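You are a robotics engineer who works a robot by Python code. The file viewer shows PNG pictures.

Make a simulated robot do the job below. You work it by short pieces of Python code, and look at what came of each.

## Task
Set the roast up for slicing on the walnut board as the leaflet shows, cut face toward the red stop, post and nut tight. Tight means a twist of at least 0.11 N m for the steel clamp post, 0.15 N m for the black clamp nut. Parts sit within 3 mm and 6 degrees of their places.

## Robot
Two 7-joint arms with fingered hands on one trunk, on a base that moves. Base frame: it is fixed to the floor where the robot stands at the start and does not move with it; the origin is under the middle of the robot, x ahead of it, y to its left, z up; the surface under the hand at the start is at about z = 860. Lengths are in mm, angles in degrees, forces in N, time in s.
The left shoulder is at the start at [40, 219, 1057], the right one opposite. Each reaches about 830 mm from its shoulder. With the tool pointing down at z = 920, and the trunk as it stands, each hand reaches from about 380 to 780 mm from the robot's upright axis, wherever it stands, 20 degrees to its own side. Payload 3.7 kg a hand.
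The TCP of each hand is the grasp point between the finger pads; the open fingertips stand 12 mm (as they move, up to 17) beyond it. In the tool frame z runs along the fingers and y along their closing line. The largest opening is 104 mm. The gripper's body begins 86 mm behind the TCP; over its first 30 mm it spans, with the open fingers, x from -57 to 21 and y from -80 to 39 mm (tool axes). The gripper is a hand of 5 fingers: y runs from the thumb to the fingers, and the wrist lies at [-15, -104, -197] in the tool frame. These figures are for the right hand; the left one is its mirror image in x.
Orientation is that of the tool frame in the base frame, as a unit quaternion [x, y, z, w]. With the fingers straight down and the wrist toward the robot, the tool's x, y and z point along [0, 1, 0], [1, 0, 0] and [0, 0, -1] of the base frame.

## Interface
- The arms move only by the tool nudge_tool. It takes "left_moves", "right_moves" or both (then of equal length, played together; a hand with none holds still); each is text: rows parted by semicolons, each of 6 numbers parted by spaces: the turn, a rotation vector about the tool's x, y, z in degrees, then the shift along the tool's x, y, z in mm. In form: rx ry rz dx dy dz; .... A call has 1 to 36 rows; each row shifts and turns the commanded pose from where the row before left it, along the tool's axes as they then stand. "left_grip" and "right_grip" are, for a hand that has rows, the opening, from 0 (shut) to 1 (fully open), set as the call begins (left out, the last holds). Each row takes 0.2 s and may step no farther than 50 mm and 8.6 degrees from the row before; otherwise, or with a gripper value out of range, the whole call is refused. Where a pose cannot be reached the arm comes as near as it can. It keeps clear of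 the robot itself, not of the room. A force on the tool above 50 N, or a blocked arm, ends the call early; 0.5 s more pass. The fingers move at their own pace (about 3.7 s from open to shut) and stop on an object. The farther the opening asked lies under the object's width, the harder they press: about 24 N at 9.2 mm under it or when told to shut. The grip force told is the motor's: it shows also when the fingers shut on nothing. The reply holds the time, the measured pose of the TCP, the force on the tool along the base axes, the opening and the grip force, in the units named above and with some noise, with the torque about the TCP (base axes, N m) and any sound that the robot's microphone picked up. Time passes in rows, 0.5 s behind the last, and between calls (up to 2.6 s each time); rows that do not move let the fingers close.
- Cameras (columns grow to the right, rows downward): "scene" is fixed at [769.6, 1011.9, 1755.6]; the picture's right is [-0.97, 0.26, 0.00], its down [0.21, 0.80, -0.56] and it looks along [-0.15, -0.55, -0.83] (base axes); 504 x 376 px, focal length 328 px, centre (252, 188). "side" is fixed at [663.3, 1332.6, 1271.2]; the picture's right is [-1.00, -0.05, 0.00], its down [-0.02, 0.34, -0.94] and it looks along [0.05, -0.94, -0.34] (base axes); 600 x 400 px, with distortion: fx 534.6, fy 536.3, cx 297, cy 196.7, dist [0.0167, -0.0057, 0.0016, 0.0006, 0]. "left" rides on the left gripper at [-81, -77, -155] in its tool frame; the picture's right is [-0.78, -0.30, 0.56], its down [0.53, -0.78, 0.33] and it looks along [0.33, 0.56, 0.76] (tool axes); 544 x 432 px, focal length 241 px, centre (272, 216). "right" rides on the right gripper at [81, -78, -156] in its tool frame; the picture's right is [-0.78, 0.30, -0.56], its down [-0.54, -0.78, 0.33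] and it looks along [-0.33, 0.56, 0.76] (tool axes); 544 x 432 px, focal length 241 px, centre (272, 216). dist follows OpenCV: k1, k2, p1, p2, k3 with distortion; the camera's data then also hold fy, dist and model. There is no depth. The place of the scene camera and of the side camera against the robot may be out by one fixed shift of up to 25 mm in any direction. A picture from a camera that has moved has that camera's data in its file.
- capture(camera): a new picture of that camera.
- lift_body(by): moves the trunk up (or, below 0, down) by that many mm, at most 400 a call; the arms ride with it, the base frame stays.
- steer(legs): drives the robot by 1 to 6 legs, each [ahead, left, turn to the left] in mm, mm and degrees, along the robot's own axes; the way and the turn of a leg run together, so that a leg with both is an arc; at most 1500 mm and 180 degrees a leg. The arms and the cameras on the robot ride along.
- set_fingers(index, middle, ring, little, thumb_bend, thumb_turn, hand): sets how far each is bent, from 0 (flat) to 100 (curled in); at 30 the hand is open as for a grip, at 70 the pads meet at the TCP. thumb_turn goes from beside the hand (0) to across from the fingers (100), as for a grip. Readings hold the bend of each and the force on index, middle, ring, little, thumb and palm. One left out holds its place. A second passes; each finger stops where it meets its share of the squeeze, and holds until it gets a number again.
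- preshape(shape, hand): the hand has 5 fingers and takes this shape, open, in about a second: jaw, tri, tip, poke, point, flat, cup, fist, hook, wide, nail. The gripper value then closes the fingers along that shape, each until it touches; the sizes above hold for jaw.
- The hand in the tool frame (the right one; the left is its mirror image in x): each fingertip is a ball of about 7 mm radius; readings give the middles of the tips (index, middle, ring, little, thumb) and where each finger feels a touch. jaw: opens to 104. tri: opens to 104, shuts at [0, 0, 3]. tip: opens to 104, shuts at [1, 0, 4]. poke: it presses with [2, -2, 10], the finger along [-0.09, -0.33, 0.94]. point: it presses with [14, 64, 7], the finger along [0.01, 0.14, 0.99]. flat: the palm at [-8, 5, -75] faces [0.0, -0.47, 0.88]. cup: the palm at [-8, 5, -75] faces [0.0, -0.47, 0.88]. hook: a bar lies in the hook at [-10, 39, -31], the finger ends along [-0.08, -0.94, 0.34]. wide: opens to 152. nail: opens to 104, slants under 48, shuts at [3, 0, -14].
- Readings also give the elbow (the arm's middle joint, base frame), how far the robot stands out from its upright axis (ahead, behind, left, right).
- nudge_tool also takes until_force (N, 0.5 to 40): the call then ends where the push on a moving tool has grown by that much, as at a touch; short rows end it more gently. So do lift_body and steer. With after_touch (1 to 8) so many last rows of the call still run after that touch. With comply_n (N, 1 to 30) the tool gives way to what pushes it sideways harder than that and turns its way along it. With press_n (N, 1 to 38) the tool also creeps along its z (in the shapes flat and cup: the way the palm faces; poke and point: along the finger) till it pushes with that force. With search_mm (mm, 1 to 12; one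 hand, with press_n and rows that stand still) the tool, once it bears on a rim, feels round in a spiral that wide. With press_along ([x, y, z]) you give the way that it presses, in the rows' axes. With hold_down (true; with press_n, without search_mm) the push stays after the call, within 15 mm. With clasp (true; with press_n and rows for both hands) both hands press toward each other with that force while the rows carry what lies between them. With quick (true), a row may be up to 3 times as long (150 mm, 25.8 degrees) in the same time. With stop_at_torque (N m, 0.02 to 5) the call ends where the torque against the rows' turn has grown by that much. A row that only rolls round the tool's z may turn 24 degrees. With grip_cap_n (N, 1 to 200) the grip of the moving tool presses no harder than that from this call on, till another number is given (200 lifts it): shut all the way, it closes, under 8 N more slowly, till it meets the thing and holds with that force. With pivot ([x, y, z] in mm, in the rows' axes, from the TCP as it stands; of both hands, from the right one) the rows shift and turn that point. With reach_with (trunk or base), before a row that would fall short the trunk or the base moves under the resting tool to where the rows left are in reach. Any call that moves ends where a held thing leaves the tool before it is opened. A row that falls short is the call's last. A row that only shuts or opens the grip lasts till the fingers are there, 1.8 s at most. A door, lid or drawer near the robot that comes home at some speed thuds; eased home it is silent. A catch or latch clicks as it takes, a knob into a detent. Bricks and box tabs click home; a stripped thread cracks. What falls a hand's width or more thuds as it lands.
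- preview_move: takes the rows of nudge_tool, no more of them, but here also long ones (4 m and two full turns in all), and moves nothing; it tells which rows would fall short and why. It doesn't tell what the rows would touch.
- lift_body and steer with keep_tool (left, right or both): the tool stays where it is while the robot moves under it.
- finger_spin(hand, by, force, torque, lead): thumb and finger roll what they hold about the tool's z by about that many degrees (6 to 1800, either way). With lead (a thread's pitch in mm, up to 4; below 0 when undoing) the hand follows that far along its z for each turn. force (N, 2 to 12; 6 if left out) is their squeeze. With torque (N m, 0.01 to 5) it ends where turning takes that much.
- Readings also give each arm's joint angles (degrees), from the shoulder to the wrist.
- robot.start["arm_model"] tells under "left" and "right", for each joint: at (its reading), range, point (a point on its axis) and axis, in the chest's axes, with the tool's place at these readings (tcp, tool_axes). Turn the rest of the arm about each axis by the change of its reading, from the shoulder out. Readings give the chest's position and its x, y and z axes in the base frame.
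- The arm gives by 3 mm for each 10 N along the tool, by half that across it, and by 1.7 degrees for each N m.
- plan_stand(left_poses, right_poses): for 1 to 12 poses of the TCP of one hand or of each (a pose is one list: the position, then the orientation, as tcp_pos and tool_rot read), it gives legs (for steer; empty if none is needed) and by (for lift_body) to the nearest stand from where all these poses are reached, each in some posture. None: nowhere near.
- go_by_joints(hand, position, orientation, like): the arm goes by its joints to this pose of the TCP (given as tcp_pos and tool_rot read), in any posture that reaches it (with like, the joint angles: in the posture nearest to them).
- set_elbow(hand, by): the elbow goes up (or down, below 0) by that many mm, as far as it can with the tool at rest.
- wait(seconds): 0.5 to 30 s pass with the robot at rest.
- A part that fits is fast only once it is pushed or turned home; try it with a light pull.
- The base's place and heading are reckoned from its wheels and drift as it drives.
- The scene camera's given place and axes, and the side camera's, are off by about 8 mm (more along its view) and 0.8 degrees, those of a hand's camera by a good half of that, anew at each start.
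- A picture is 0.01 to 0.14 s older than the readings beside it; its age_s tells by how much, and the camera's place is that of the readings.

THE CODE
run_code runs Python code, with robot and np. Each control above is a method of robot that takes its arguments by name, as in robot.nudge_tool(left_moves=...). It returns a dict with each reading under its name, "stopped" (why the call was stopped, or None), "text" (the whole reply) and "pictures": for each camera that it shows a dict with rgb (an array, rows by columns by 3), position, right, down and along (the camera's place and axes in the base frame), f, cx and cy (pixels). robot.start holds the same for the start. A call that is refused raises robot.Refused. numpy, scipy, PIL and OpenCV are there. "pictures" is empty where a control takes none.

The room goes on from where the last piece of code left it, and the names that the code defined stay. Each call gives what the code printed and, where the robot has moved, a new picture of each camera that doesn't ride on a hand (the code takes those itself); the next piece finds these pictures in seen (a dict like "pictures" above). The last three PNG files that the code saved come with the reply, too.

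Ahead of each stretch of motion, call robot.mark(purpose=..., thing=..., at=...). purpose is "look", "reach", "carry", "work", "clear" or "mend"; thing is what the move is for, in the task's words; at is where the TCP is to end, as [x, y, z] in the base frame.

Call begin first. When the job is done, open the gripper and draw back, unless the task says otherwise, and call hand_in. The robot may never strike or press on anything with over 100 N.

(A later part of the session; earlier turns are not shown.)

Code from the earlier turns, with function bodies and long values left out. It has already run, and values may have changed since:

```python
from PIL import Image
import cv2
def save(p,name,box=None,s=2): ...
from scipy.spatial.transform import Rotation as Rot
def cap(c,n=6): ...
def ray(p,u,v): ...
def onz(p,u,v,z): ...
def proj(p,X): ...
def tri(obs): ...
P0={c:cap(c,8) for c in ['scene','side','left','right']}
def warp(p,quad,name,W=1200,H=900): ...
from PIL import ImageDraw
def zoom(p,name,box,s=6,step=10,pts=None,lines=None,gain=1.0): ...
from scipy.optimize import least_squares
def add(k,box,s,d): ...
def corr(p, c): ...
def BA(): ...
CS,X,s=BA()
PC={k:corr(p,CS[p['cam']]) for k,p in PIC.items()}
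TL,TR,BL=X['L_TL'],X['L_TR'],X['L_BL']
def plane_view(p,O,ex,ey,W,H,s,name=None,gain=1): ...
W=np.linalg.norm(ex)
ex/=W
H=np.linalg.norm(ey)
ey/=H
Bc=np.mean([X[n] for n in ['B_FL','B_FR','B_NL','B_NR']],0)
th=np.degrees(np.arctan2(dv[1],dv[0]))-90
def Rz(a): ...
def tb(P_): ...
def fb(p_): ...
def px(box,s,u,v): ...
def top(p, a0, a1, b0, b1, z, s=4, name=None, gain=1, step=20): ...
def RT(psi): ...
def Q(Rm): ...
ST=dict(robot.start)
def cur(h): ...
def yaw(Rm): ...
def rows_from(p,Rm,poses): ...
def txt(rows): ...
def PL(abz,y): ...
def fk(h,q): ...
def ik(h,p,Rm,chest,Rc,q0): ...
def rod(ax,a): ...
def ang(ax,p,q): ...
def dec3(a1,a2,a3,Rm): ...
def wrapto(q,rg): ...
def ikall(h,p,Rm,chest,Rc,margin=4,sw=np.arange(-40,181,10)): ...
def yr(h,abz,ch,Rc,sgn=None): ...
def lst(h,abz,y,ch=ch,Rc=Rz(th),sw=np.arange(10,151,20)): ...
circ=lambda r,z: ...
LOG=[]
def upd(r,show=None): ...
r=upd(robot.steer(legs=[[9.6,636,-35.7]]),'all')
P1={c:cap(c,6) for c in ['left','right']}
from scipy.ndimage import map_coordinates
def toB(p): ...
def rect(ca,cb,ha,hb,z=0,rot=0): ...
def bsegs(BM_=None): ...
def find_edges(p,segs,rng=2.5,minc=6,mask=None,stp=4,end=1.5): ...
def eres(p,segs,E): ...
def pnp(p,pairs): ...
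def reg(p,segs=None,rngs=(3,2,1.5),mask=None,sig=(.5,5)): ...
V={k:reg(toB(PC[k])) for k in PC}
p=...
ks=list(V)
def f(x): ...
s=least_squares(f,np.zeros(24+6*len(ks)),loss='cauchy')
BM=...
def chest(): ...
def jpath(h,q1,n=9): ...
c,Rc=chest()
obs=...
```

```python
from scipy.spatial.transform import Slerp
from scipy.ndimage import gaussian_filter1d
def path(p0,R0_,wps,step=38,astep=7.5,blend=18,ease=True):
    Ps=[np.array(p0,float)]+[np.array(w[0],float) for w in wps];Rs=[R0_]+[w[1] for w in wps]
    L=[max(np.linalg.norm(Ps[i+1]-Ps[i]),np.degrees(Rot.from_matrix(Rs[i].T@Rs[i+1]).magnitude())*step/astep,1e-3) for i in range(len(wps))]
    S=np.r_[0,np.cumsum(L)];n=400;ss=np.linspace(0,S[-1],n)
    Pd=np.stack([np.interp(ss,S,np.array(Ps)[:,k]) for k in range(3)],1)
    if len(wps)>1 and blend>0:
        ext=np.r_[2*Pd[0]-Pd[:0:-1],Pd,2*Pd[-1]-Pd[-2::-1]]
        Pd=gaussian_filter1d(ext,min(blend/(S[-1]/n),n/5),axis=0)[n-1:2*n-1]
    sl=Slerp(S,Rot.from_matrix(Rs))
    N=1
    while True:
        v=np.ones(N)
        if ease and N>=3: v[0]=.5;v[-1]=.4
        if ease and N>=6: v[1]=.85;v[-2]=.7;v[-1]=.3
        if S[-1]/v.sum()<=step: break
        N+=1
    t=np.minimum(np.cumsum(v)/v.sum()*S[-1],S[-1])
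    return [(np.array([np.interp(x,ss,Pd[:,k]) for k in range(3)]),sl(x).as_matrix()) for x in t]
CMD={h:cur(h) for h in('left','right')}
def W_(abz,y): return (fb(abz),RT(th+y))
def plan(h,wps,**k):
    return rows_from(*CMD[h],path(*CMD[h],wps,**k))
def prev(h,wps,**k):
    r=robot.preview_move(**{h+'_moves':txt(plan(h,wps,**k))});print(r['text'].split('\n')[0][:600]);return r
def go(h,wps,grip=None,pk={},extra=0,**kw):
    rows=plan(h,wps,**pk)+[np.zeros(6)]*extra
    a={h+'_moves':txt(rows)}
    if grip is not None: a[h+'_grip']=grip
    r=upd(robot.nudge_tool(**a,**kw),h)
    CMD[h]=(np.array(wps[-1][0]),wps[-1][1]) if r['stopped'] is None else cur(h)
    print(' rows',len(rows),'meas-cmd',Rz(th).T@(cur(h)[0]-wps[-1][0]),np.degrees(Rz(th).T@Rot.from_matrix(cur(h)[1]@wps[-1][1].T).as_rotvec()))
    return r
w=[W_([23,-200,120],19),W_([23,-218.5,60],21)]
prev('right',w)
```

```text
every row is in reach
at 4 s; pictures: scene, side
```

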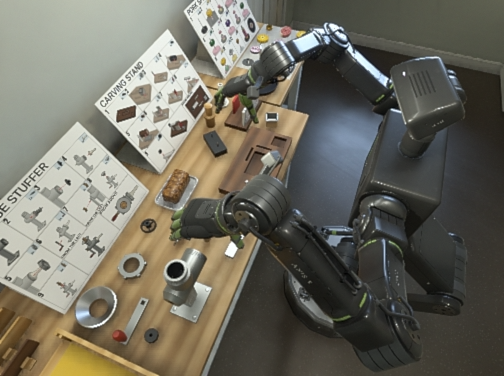

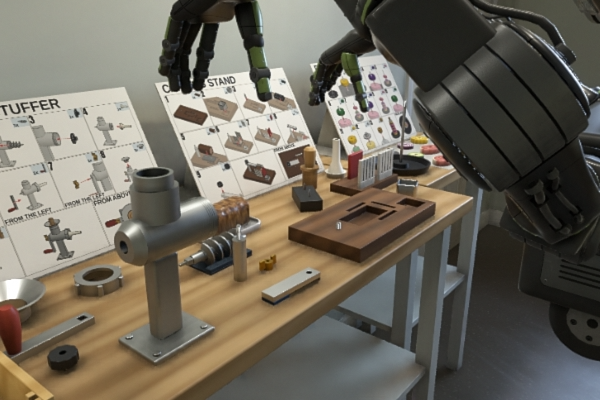

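```python
PICS=[dict(P0[c],cam=c,stand=0,key=c+'0',st=dict(robot.start)) for c in P0]+[dict(P1[c],cam=c,stand=1,key=c+'1',st=dict(ST)) for c in P1]
STAND=1
RAW={p['key']:p for p in PICS}
def snap(c,key,n=5):
    p=cap(c,n);p.update(cam=c,stand=STAND,key=key,st=dict(ST),cmd=dict(CMD));RAW[key]=p
    return toB(corr(p,CS[c]))
robot.mark(purpose='reach',thing='steel drip cup',at=list(fb([23,-218.5,7])))
upd(robot.preshape(shape='tri',hand='right'),'right');print(ST['right_fingertips'])
r=go('right',w,grip=0.68);print(ST['right_fingertips'],r['pictures'].keys(),ST['chest position'])
p=snap('right','right2')
zoom(p,'a.png',(0,0,544,432),2,step=40,lines=list(bsegs())+[rect(23,-218.5,22.5,22.5,5,21)])
```

```text
t 4.8 stop None {}
 tcp [ 56.01  28.7  226.22] yaw -0.99 tilt [-0.11 -0.2 ] F [0.85 0.36 0.9 ] T [ 0.01  0.01 -0.03]
 w 102.4 gf 0.1 ff [0.0, 0.0, 0.0, 0.0, 0.0, 0.0] q [117.7, 9.2, -79.4, 81.2, -100.5, 97.6, -109.4]
[[7.6, 58.2, 3.6], [-9.2, 59.5, 4.0], [-25.4, -8.0, -50.3], [-36.4, -8.5, -55.8], [0.4, -58.9, 2.3]]
t 8.0 stop None {"right joints allow a turn about the tool's z of": [330.0, -20.0]}
 tcp [  20.88 -219.19   60.12] yaw 21.13 tilt [-0.01  0.36] F [-0.77 -0.3  -0.3 ] T [0.02 0.01 0.01]
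 w 71.5 gf 0.0 ff [0.0, 0.0, 0.0, 0.1, 0.1, 0.0] q [93.1, 63.5, -77.1, 118.6, -101.9, 72.1, -144.6]
 rows 11 meas-cmd [-2.12 -0.69  0.12] [0.36 0.01 0.13]
[[9.4, 41.6, 4.1], [-8.7, 41.6, 3.9], [-25.0, -7.0, -54.2], [-36.5, -7.2, -62.3], [-0.4, -42.8, 3.0]] dict_keys([]) [209.5, 588.0, 1056.5]
at 8 s; pictures: scene, side, a.png
```

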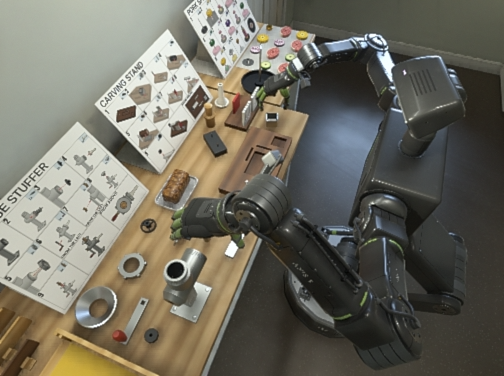

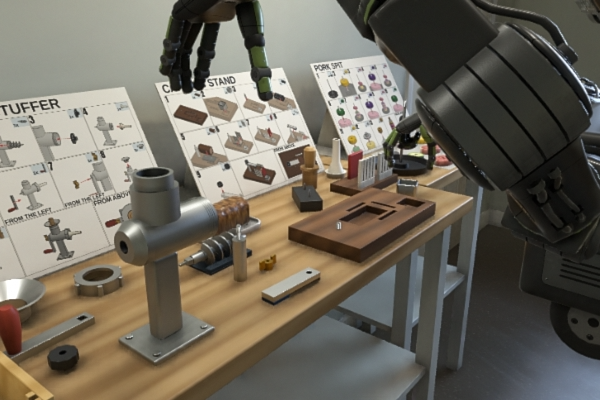

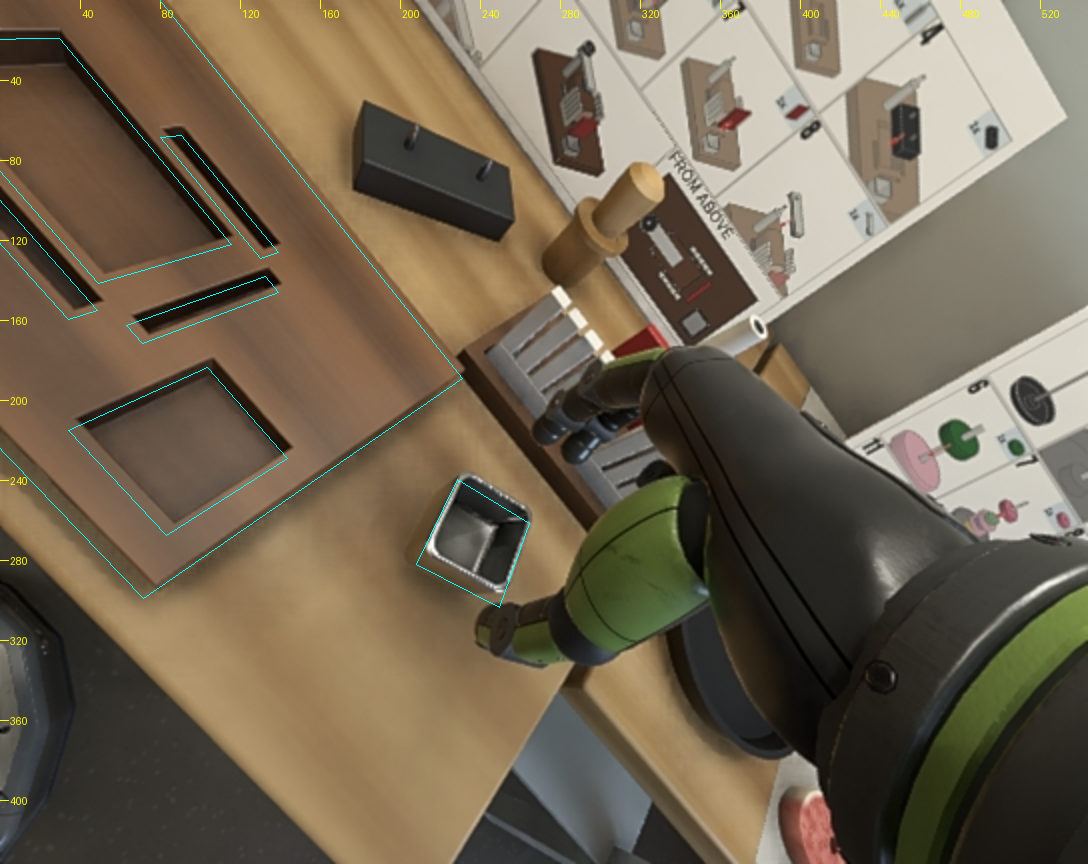

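```python
def Rc_(p): return np.stack([p['right'],p['down'],p['along']],1)
def autoreg(p,mask=None,segs=None):
    segs=bsegs() if segs is None else segs
    return reg(reg(p,segs,rngs=(8,6,4,3),mask=mask,sig=(.3,5)),segs,mask=mask,sig=(1,10))
V['right2']=autoreg(p);print(V['right2']['info'])
for k in ['right0','right1','right2','left0','left1']:
    p=RAW[k];h=p['cam'];t=np.array(p['st'][h+'_tcp_pos']);Rm=Rot.from_quat(p['st'][h+'_tool_rot']).as_matrix()
    print(k,'given in tool',Rm.T@(p['position']-t),np.degrees(Rot.from_matrix(Rm.T@Rc_(p)).as_rotvec()))
    if k in V:
        q=V[k];print('   fit in tool',Rm.T@(fb(q['position'])-t),np.degrees(Rot.from_matrix(Rm.T@Rz(th)@Rc_(q)).as_rotvec()),'fit-given',q['position']-tb(p['position']))
    a,b,_=fk(h,p['st'][h+'_joint angles']);print('   chest by fk',t-Rm@b.T@a,p['st']['chest position'],p['st']['robot x, y, heading'])
zoom(V['right2'],'a.png',(0,0,340,340),4,step=40,lines=list(bsegs())+[rect(23,-218.5,22.5,22.5,5,21)])
plane_view(V['right2'],tb(TL+ey*30+ex*100),Rz(th).T@ex,Rz(th).T@ey,W-90,H-30,4,'b.png')
```

```text
n 368 med 0.11 c [-0.09 -0.01 -0.01  0.13 -0.34 -0.2 ]
right0 given in tool [  81.    -77.65 -154.68] [-38.74  38.59 143.45]
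   fit in tool [  85.68  -78.   -153.32] [-39.7   38.5  143.21] fit-given [-3.01  3.6  -1.35]
   chest by fk [   1.86    5.28 1054.55] [1.9, 2.2, 1056.6] [3.4, 1.0, -0.0]
right1 given in tool [  80.49  -78.31 -153.35] [-38.28  38.44 143.61]
   fit in tool [  80.    -76.14 -155.67] [-38.64  37.83 144.13] fit-given [ 2.16 -0.52  2.32]
   chest by fk [ 215.54  592.02 1055.5 ] [212.3, 592.6, 1056.5] [209.3, 586.7, -36.3]
right2 given in tool [  80.84  -76.71 -154.58] [-38.68  38.39 143.58]
   fit in tool [  83.22  -79.77 -154.43] [-39.62  37.71 143.93] fit-given [-3.71  1.12 -0.14]
   chest by fk [ 211.48  589.82 1055.29] [209.5, 588.0, 1056.5] [209.0, 586.3, -36.3]
left0 given in tool [ -82.74  -77.9  -156.97] [ -38.72  -38.28 -143.54]
   fit in tool [ -84.51  -80.02 -156.58] [ -39.38  -38.73 -142.96] fit-given [-0.7  -2.67 -0.38]
   chest by fk [   3.07    3.79 1056.88] [1.9, 2.2, 1056.6] [3.4, 1.0, -0.0]
left1 given in tool [ -82.34  -76.21 -156.88] [ -38.62  -38.34 -143.73]
   chest by fk [ 214.62  594.43 1054.45] [212.3, 592.6, 1056.5] [209.3, 586.7, -36.3]
at 8 s; pictures: a.png, b.png
```

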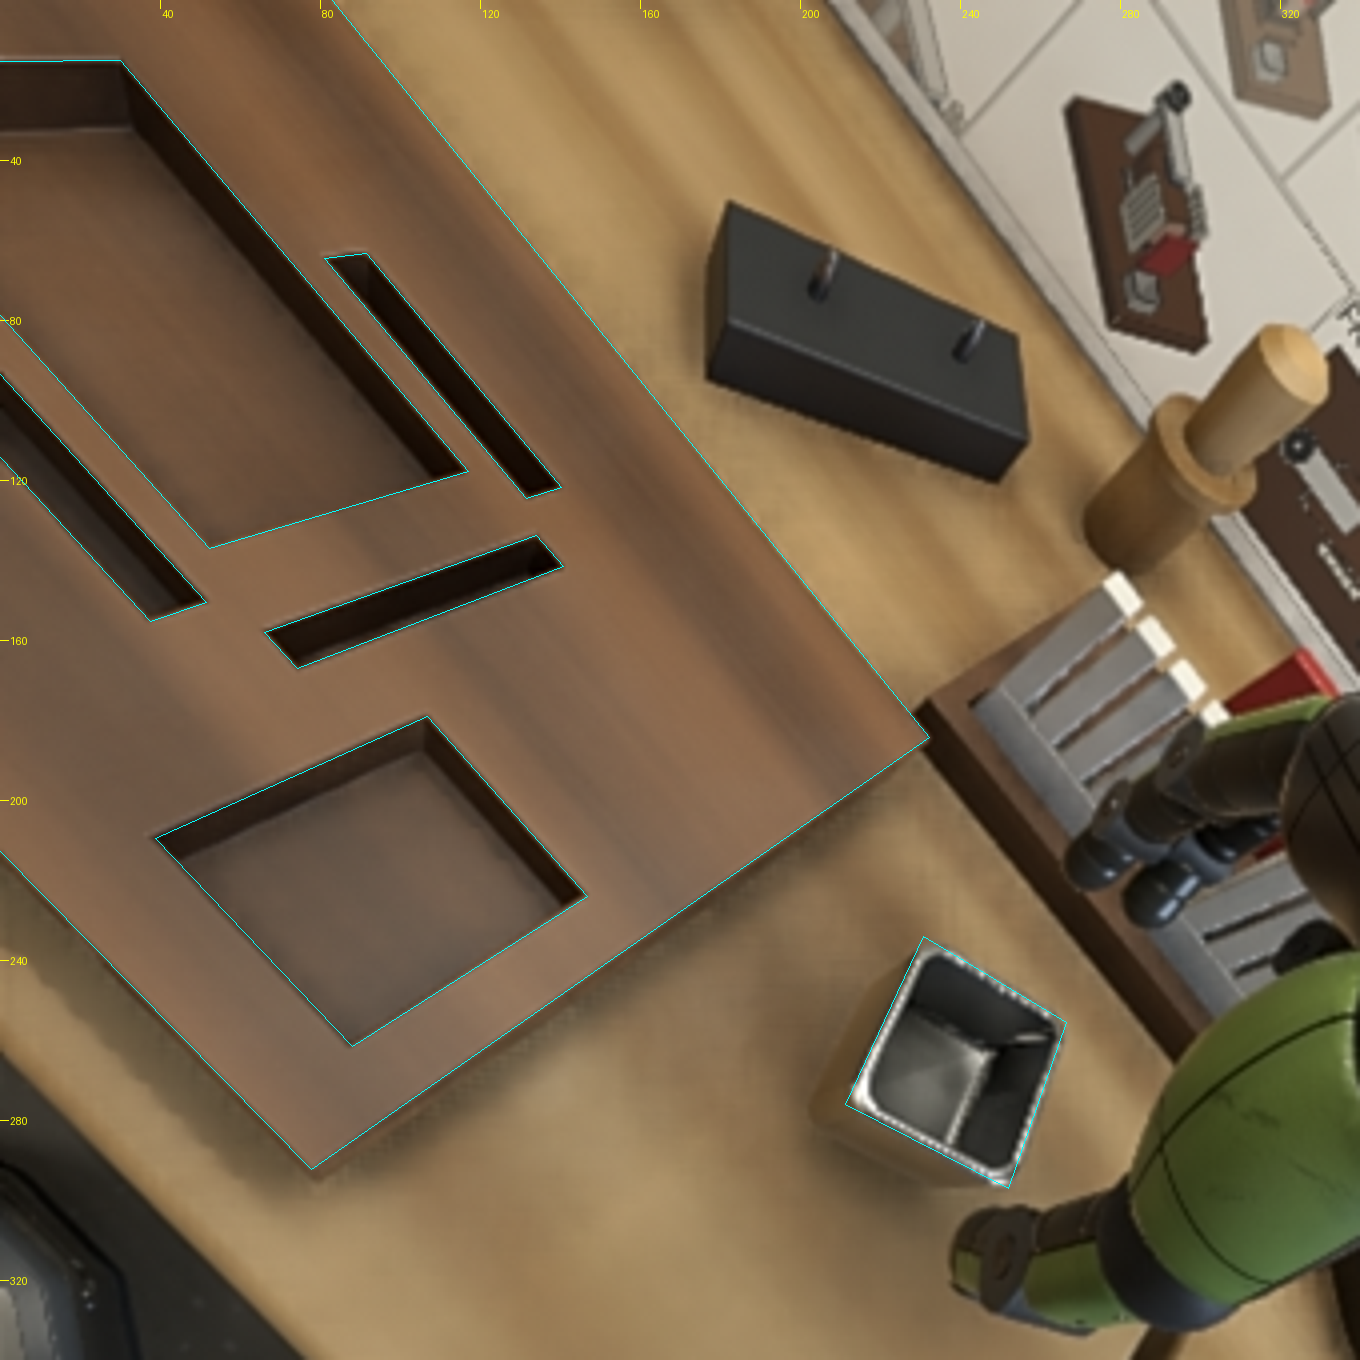

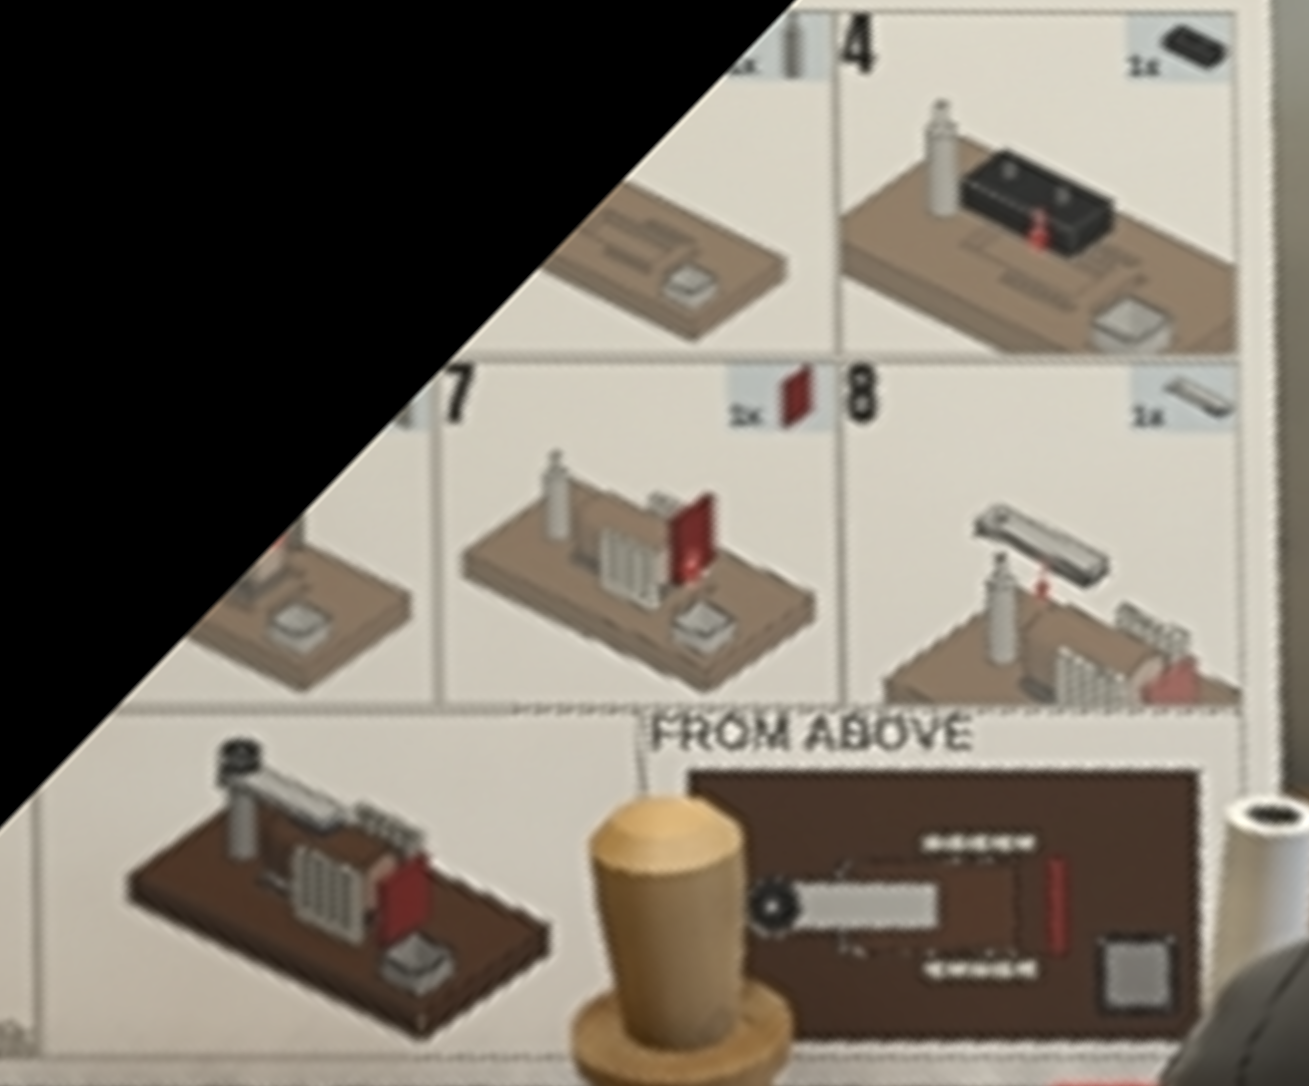

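```python
MN={'right':(np.array([81,-77.5,-155.]),Rot.from_rotvec(np.radians([-38.62,38.42,143.58])).as_matrix()),
    'left':(np.array([-81,-77.5,-155.]),Rot.from_rotvec(np.radians([-38.62,-38.42,-143.58])).as_matrix())}
def camfrom(base,h,t,Rm,c=None):
    q=dict(base);q['position']=t+Rm@MN[h][0];q['right'],q['down'],q['along']=(Rm@MN[h][1]).T
    return corr(q,CS[h] if c is None else c)
def toolcam(h,base): return camfrom(base,h,np.zeros(3),np.eye(3))
def toolfrom(q):
    h=q['cam'];c=toolcam(h,q);Rm=Rc_(q)@Rc_(c).T;return q['position']-Rm@c['position'],Rm
def toolread(p):
    h=p['cam'];t=np.array(p['st'][h+'_tcp_pos']);R1=Rot.from_quat(p['st'][h+'_tool_rot'])
    R2=Rot.from_matrix(Rc_(p)@MN[h][1].T);Rm=Rot.concatenate([R1,R2]).mean().as_matrix()
    return (t+p['position']-Rm@MN[h][0])/2,Rm
TIPS=[('right',[9.4,41.6,4.1],(1096/4,860/4)),('right',[-8.7,41.6,3.9],(1156/4,893/4))]
STP={0:np.r_[Bc[:2],th],1:np.r_[Bc[:2],th]};ZB=Bc[2]
CALK=['left0','right0','right1','right2']
for k in CALK: V[k]=reg(V[k],rngs=(1.5,1.5));V[k]['cam']=RAW[k]['cam'];V[k]['segs']=bsegs()
def calib(show=True):
    global Bc,th,ZB
    sts=sorted(STP);ns=len(sts);TR_={k:toolread(RAW[k]) for k in CALK}
    x0=np.r_[CS['left'],CS['right'],ZB,np.ravel([STP[s] for s in sts])]
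    # linearise each picture's edge fit
    LI={}
    for k in CALK:
        q=V[k];sg=q.get('segs',bsegs());e0=eres(q,sg,q['E'])/.25;wt=1/np.sqrt(1+e0**2)
        J=np.stack([(eres(corr(q,np.eye(6)[i]*1e-3),sg,q['E'])/.25-e0)/1e-3*wt for i in range(6)],1)
        C=np.linalg.inv(J.T@J+np.eye(6)*1e-4)*9
        h=q['cam'];l=-MN[h][1].T@MN[h][0];G=np.eye(6);G[3:,:3]=np.radians(1)*np.array([[0,-l[2],l[1]],[l[2],0,-l[0]],[-l[1],l[0],0]])
        C=C+G@np.diag([.17**2]*3+[1.]*3)@G.T
        LI[k]=np.linalg.cholesky(np.linalg.inv(C)).T
    def f(x,raw=False):
        cs={'left':x[:6],'right':x[6:12]};r=[x[:12]/np.tile(np.repeat([.35,2.5],3),2)];o={}
        for k in CALK:
            h=RAW[k]['cam'];sp=x[13+3*sts.index(RAW[k]['stand']):][:3];Rb=Rz(sp[2]).T;t,Rm=TR_[k]
            q=camfrom(V[k],h,Rb@(t-[sp[0],sp[1],x[12]]),Rb@Rm,cs[h]);Rv=Rc_(V[k])
            d=np.r_[np.degrees(Rot.from_matrix(Rv.T@Rc_(q)).as_rotvec()),Rv.T@(q['position']-V[k]['position'])]
            r.append(LI[k]@d);o[k]=LI[k]@d
        for h,X_,uv in TIPS: r.append((proj(camfrom(P0[h],h,np.zeros(3),np.eye(3),cs[h]),X_)-uv)/0.7);o[str(X_)]=r[-1]
        return o if raw else np.concatenate(r)
    s=least_squares(f,x0);x=s.x;sd=np.sqrt(np.diag(np.linalg.inv(s.jac.T@s.jac)))
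    CS['left'],CS['right'],ZB=x[:6],x[6:12],x[12]
    for i,k in enumerate(sts): STP[k]=x[13+3*i:16+3*i]
    Bc=np.r_[STP[STAND][:2],ZB];th=STP[STAND][2]
    print('L',CS['left'],'R',CS['right'],'z %.2f'%ZB,STP)
    if show:
        print('sd',sd)
        for k,v in f(x,True).items(): print(k,v)
calib()
def tinfo(q):
    t,Rm=toolfrom(q);print('vis tool',t,'yaw %.2f'%yaw(Rm),'tilt',np.degrees(Rm[:2,2]));return t,Rm
tinfo(V['right2']);print(tb(CMD['right'][0]),yaw(CMD['right'][1])-th)
def fitm(model,x0,sig,views,rngs=(3,2,1.5),masks=None,**kw):
    x=np.array(x0,float)
    for rg in rngs:
        Es=[find_edges(q,model(x,q),rg,mask=q.get('mask'),**kw) for q in views]
        s=least_squares(lambda x:np.concatenate([eres(q,model(x,q),E)/.25 for q,E in zip(views,Es)]+[(x-x0)/np.array(sig)]),x,loss='soft_l1' if rg>2 else 'cauchy');x=s.x
    print('fit',x,'n',[len(E) for E in Es],'med %.2f'%(np.median(abs(s.fun))*.25))
    return x
def loop(c): return np.array([(c[i],c[i+1]) for i in range(len(c)-1)])
cupm=lambda x,q=None:loop(rect(x[0],x[1],x[4],x[4],x[2],x[3]))
xc=fitm(cupm,[23,-218.5,5,21,22.5],[3,3,3,3,1],[V[k] for k in CALK],rngs=(1.5,1,1),end=5)
# pocket depths
for nm,ab,uv in [('plate',(25.9,62.9),(133,129)),('cup',(-16.3,-88.8),(423,751))]:
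    o,d=ray(V['right2'],uv[0]/4,uv[1]/4);t_=(np.array(ab)-o[:2])@d[:2]/(d[:2]@d[:2]);print(nm,o+t_*d)
```

```text
L [ 0.14 -0.17  0.34  0.43 -0.12 -3.21] R [-0.24  0.19 -0.3  -0.04 -0.37 -0.35] z 880.83 {0: array([563.95, 329.07, -35.61]), 1: array([567.23, 330.  , -35.04])}
sd [0.23 0.22 0.23 2.02 1.93 1.82 0.16 0.17 0.19 0.77 0.73 1.86 1.51 1.74 1.33 0.24 1.17 1.34 0.24]
left0 [-0.18  0.22 -0.61 -0.56 -0.23  1.12]
right0 [ 0.03 -0.17  0.26  0.93 -0.13  0.2 ]
right1 [-1.04  0.86 -0.12 -0.94  0.46 -0.2 ]
right2 [ 1.27 -0.62  0.6   0.32 -0.23 -0.01]
[9.4, 41.6, 4.1] [-0.21 -1.75]
[-8.7, 41.6, 3.9] [0.54 1.85]
vis tool [  17.43 -220.27   59.42] yaw 20.42 tilt [-0.    0.09]
[  19.63 -218.88   59.65] 20.371654554535645
fit [  23.75 -218.97    2.41   20.23   21.73] n [20, 22, 12, 30] med 0.11
plate [ 25.64  63.02 -16.17]
cup [-16.52 -88.63 -17.17]
at 8 s; pictures: none, as the robot has not moved
```

```python
def boxl(ca,cb,ha,hb,z0,z1,rot=0):
    A=rect(ca,cb,ha,hb,z0,rot);B=rect(ca,cb,ha,hb,z1,rot);return [A,B]+[[A[i],B[i]] for i in range(4)]
def mosaic(views,ctr,half,name,lines=None,pts=None,size=440,gain=1.0,both=True):
    ims=[]
    for q in views:
        c=proj(q,np.array(ctr,float));hp=half*q['f']/((np.array(ctr)-q['position'])@q['along']);s=size/(2*hp)
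        M=np.array([[s,0,-s*(c[0]-hp-.5)-.5],[0,s,-s*(c[1]-hp-.5)-.5]])
        a=cv2.warpAffine(q['rgb'].astype(np.float32),M,(size,size),flags=cv2.INTER_CUBIC)
        im0=Image.fromarray(np.clip(a*gain,0,255).astype(np.uint8));im=im0.copy();d=ImageDraw.Draw(im)
        for L in (lines(q) if callable(lines) else lines if lines is not None else []): d.line([tuple(x) for x in (proj(q,np.array(L))-c+hp)*s],fill=(0,255,255))
        for X_ in (pts if pts is not None else []):
            u,v=(proj(q,np.array(X_,float))-c+hp)*s;d.ellipse([u-2,v-2,u+2,v+2],fill=(255,0,255))
        d.text((3,3),'o %.2f %.2f s %.3f'%(c[0]-hp,c[1]-hp,s),fill=(255,255,0))
        ims.append((im0,im))
    o=Image.new('RGB',(size*len(ims),size*(2 if both else 1)))
    for i,(a,b) in enumerate(ims):
        o.paste(b,(i*size,0))
        if both: o.paste(a,(i*size,size))
    o.save(name)
botm=lambda x,q:np.array([s_ for s_,n in zip(loop(rect(0,0,80,150,x[0])),[(1,0),(0,-1),(-1,0),(0,1)]) if (q['position'][:2]-s_[0][:2])@n>100])
fitm(botm,[-27],[3],[V['side0'],V['left0'],V['right0'],V['scene0']],rngs=(2,1.5))
mosaic([V['side0'],V['left0'],V['right2']],[23,-219,-8],45,'a.png',boxl(23,-218.7,22.5,22.5,-27.5,5,20.5))
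mosaic([V['right0'],V['right1'],V['scene0']],[23,-219,-8],45,'b.png',boxl(23,-218.7,22.5,22.5,-27.5,5,20.5))
```

```text
fit [-27.48] n [39, 37, 30, 22] med 0.15
at 8 s; pictures: a.png, b.png
```

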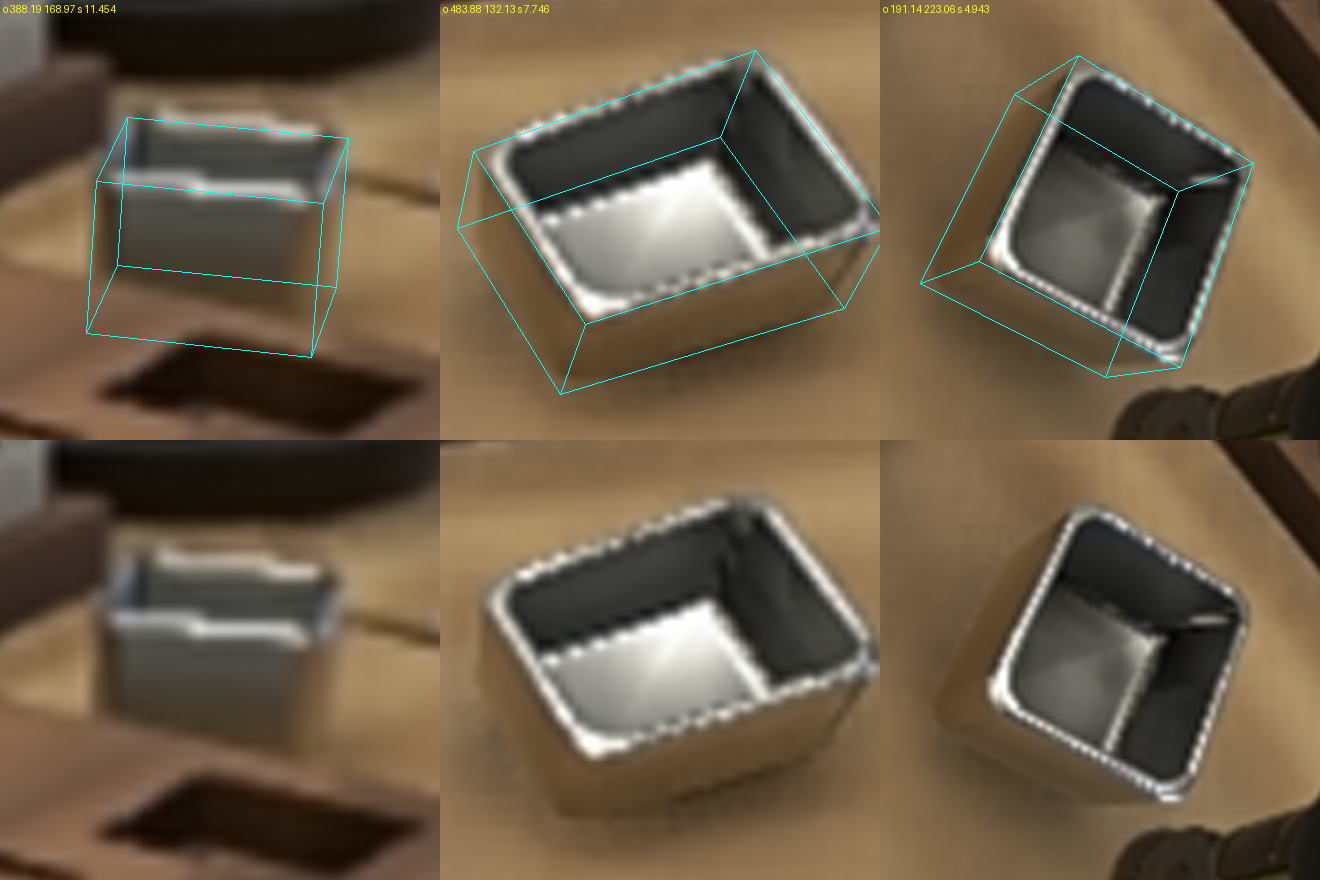

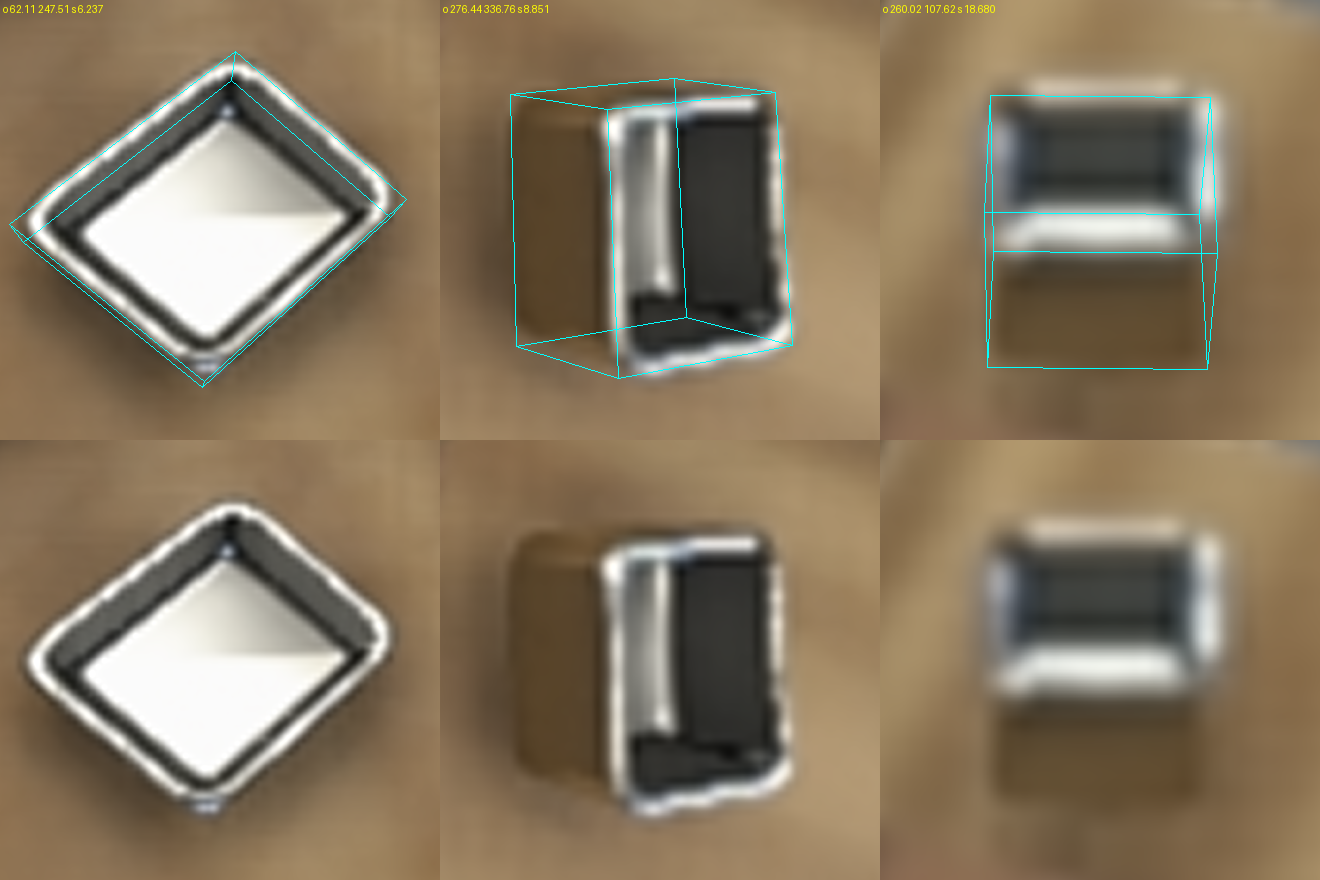

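```python
def sync(q):
    t,Rm=toolfrom(q);CMD[q['cam']]=(fb(t),Rz(th)@Rm)
def handmask(p):
    # mask of the hand's own body in its camera
    m=np.zeros((432,544),np.uint8);poly=np.array([[262,222],[268,190],[300,172],[340,166],[375,170],[420,210],[490,262],[544,262],[544,432],[395,432],[352,315],[310,340],[262,345],[232,355],[228,305],[268,285],[285,240]])
    if p['cam']=='left': poly[:,0]=544-poly[:,0]
    cv2.fillPoly(m,[poly],1);return m>0
def look(h,key,cal=True,extra=None,n=5):
    p=snap(h,key,n);t,Rm=CMD[h];t2,R2=toolread(RAW[key])
    p=camfrom(p,h,tb((t+t2)/2),Rz(th).T@R2);m=handmask(p)
    if extra is not None:
        mm=m.astype(np.uint8)
        for pts in extra: cv2.fillConvexPoly(mm,cv2.convexHull(proj(p,np.concatenate(pts)).astype(np.int32)),1)
        m=mm>0
    p['mask']=m;sg=SEGS();q=autoreg(p,mask=m,segs=sg);q['segs']=sg;V[key]=q;print(key,q['info']);tinfo(q);print('   read',tb(t2),'%.2f'%(yaw(R2)-th),'cmd',tb(t),'%.2f'%(yaw(Rm)-th))
    if cal: CALK.append(key)
    return q
SEGS=lambda:bsegs()
Z6='0 0 0 0 0 0'
def grip(h,g,n=1,**kw):
    r=upd(robot.nudge_tool(**{h+'_moves':'; '.join([Z6]*n),h+'_grip':g},**kw),h);print(' tips',ST[h+'_fingertips']);return r
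sync(V['right2'])
go('right',[W_([23,-218.8,30],20.5),W_([23,-218.8,2.5],20.5)],pk=dict(step=22,blend=8))
grip('right',0.0,grip_cap_n=10)
q=look('right','right3')
mosaic([q],[23,-219,-8],55,'a.png',boxl(23,-218.7,22.5,22.5,-27.5,5,20.5),pts=[toolfrom(q)[0]+toolfrom(q)[1]@t_ for t_ in ST['right_fingertips']],size=600)
```

```text
t 9.3 stop None {'right_touch': [None, None, None, None, [4.4, -38.7, 2.4]], "right joints allow a turn about the tool's z of": [330.0, -20.0]}
 tcp [  21.97 -218.26    2.57] yaw 20.50 tilt [-0.15  0.29] F [ 0.26 -0.55 -0.1 ] T [ 0.01 -0.01  0.04]
 w 69.8 gf 0.0 ff [0.0, 0.0, 0.0, 0.0, 0.5, 0.0] q [87.7, 63.9, -82.3, 119.5, -109.5, 64.8, -142.4]
 rows 4 meas-cmd [-1.03  0.54  0.07] [0.29 0.15 0.  ]
t 12.3 stop None {'left_mean force': [0.01, 0.0, 0.05], 'right_mean force': [-0.07, -0.13, -0.09], "right joints allow a turn about the tool's z of": [330.0, -20.0]}
 tcp [  24.75 -217.52    2.57] yaw 20.50 tilt [0.07 0.22] F [0.65 0.82 0.  ] T [-0.03 -0.01  0.01]
 w 0.0 gf 3.1 ff [0.1, 0.0, 0.0, 0.0, 0.1, 0.0] q [87.6, 63.9, -82.3, 119.4, -109.7, 64.7, -142.4]
 tips [[8.5, 0.6, 4.0], [-8.5, 3.0, 3.6], [-25.0, -7.0, -54.2], [-36.5, -7.2, -62.3], [0.1, -9.3, 5.0]]
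right3 n 367 med 0.13 c [-0.14  0.01 -0.03  0.12 -0.38 -0.42]
vis tool [  23.05 -218.36    1.39] yaw 20.37 tilt [0.16 0.03]
   read [  24.49 -217.54    2.34] 20.52 cmd [  23.  -218.8    2.5] 20.50
at 12 s; pictures: scene, side, a.png
```

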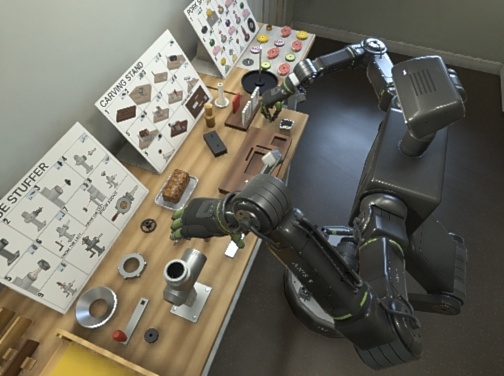

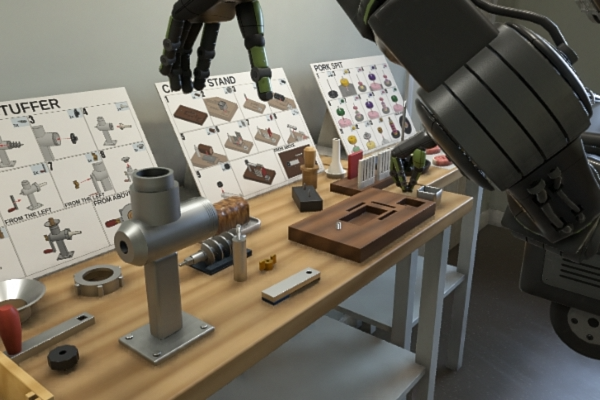

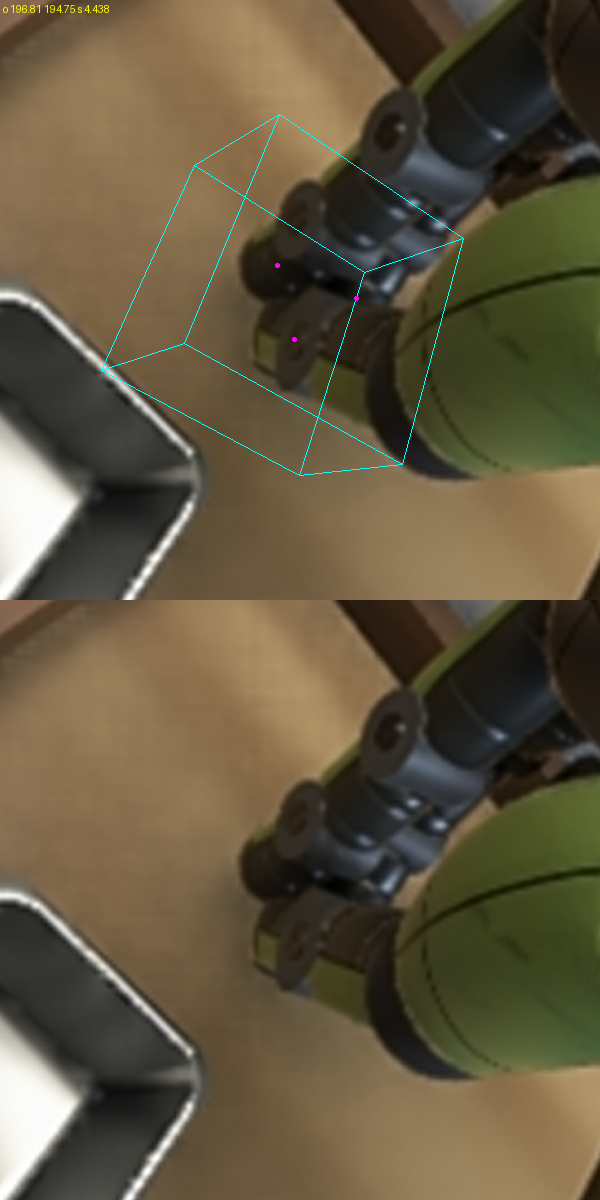

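```python
print(LOG[-2]['text']);print(LOG[-1]['text'])
def fixed(c,key,n=6):
    p=cap(c,n);q=dict(V[c+'0']);q['rgb']=p['rgb'];V[key]=q;return q
sd=fixed('side','side3');sc=fixed('scene','scene3')
zoom(q,'a.png',(0,0,544,432),2,step=40,lines=list(bsegs())+[rect(23,-218.5,22.5,22.5,5,21)])
tp=[toolfrom(q)[0]+toolfrom(q)[1]@t_ for t_ in ST['right_fingertips']]
mosaic([sd,sc],[0,-219,0],110,'b.png',boxl(23,-218.7,22.5,22.5,-27.5,5,20.5),pts=tp,size=600)
```

```text
time: 9.3
left_tcp_pos: [763.6, 719.0, 1189.4]
left_tool_rot: [0.893, 0.45, -0.001, 0.0]
left_contact_force: [-0.7, -0.4, 0.2]
left_torque: [-0.01, 0.01, 0.01]
left_grip_width: 103.6
left_grasp_force: 0.0
left_shape: jaw
left_bend: [30.0, 30.0, 30.0, 30.0, 30.0, 97.0]
left_finger forces: [0.0, 0.0, 0.1, 0.1, 0.1, 0.0]
left_fingertips: [[-5.9, 57.9, 2.6], [11.6, 59.1, 4.5], [28.1, 60.1, 0.1], [43.2, 57.1, -18.4], [0.5, -59.3, 2.5]]
left_joint angles: [9.7, 117.6, 28.5, 89.9, 114.4, -88.5, 12.7]
left_elbow: [529.7, 968.8, 1212.7]
right_tcp_pos: [459.9, 138.7, 883.4]
right_tool_rot: [0.791, 0.612, 0.002, -0.002]
right_contact_force: [-0.1, -0.6, -0.1]
right_torque: [0.0, -0.01, 0.04]
right_grip_width: 69.8
right_grasp_force: 0.0
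right_shape: tri
right_bend: [43.0, 43.0, 95.0, 96.0, 44.0, 99.0]
right_finger forces: [0.0, 0.0, 0.0, 0.0, 0.5, 0.0]
right_fingertips: [[9.4, 41.6, 4.1], [-8.7, 41.6, 3.9], [-25.0, -7.0, -54.2], [-36.5, -7.2, -62.3], [0.0, -44.2, 3.4]]
right_touch: [-, -, -, -, [4.4, -38.7, 2.4]]
right_joint angles: [87.7, 63.9, -82.3, 119.5, -109.5, 64.8, -142.4]
right_elbow: [73.0, 72.0, 1051.2]
right joints allow a turn about the tool's z of: [330.0, -20.0]
trunk travel left (down, up): [-294.0, 178.0]
robot x, y, heading: [209.0, 586.3, -36.3]
stands out: [543.0, 402.0, 566.0, 563.0]
chest position: [209.5, 587.5, 1056.4]
chest axes: [[0.8042, -0.5944, -0.0007], [0.5944, 0.8042, -0.0001], [0.0007, -0.0003, 1.0]]
time: 12.3
left_tcp_pos: [762.8, 719.4, 1188.9]
left_tool_rot: [0.893, 0.451, -0.001, -0.001]
left_contact_force: [-0.2, 0.0, 0.4]
left_mean force: [0.01, 0.0, 0.05]
left_torque: [0.04, 0.0, -0.03]
left_grip_width: 103.6
left_grasp_force: 0.1
left_shape: jaw
left_bend: [30.0, 30.0, 30.0, 30.0, 30.0, 97.0]
left_finger forces: [0.0, 0.1, 0.1, 0.0, 0.1, 0.0]
left_fingertips: [[-5.9, 57.9, 2.6], [11.6, 59.1, 4.5], [28.1, 60.1, 0.1], [43.2, 57.1, -18.4], [0.5, -59.3, 2.5]]
left_joint angles: [9.7, 117.6, 28.5, 89.9, 114.4, -88.5, 12.7]
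left_elbow: [529.7, 968.8, 1212.7]
right_tcp_pos: [462.6, 137.7, 883.4]
right_tool_rot: [0.791, 0.612, 0.002, 0.0]
right_contact_force: [1.0, 0.3, 0.0]
right_mean force: [-0.07, -0.13, -0.09]
right_torque: [-0.03, 0.01, 0.01]
right_grip_width: 0.0
right_grasp_force: 3.1
right_shape: tri
right_bend: [70.0, 71.0, 95.0, 96.0, 70.0, 100.0]
right_finger forces: [0.1, 0.0, 0.0, 0.0, 0.1, 0.0]
right_fingertips: [[8.5, 0.6, 4.0], [-8.5, 3.0, 3.6], [-25.0, -7.0, -54.2], [-36.5, -7.2, -62.3], [0.1, -9.3, 5.0]]
right_joint angles: [87.6, 63.9, -82.3, 119.4, -109.7, 64.7, -142.4]
right_elbow: [73.0, 72.0, 1051.2]
right joints allow a turn about the tool's z of: [330.0, -20.0]
trunk travel left (down, up): [-294.0, 178.0]
robot x, y, heading: [209.0, 586.3, -36.3]
stands out: [519.0, 402.0, 566.0, 563.0]
chest position: [209.5, 588.0, 1056.4]
chest axes: [[0.8042, -0.5943, -0.0004], [0.5943, 0.8042, -0.0005], [0.0007, 0.0002, 1.0]]
at 12 s; pictures: a.png, b.png
```

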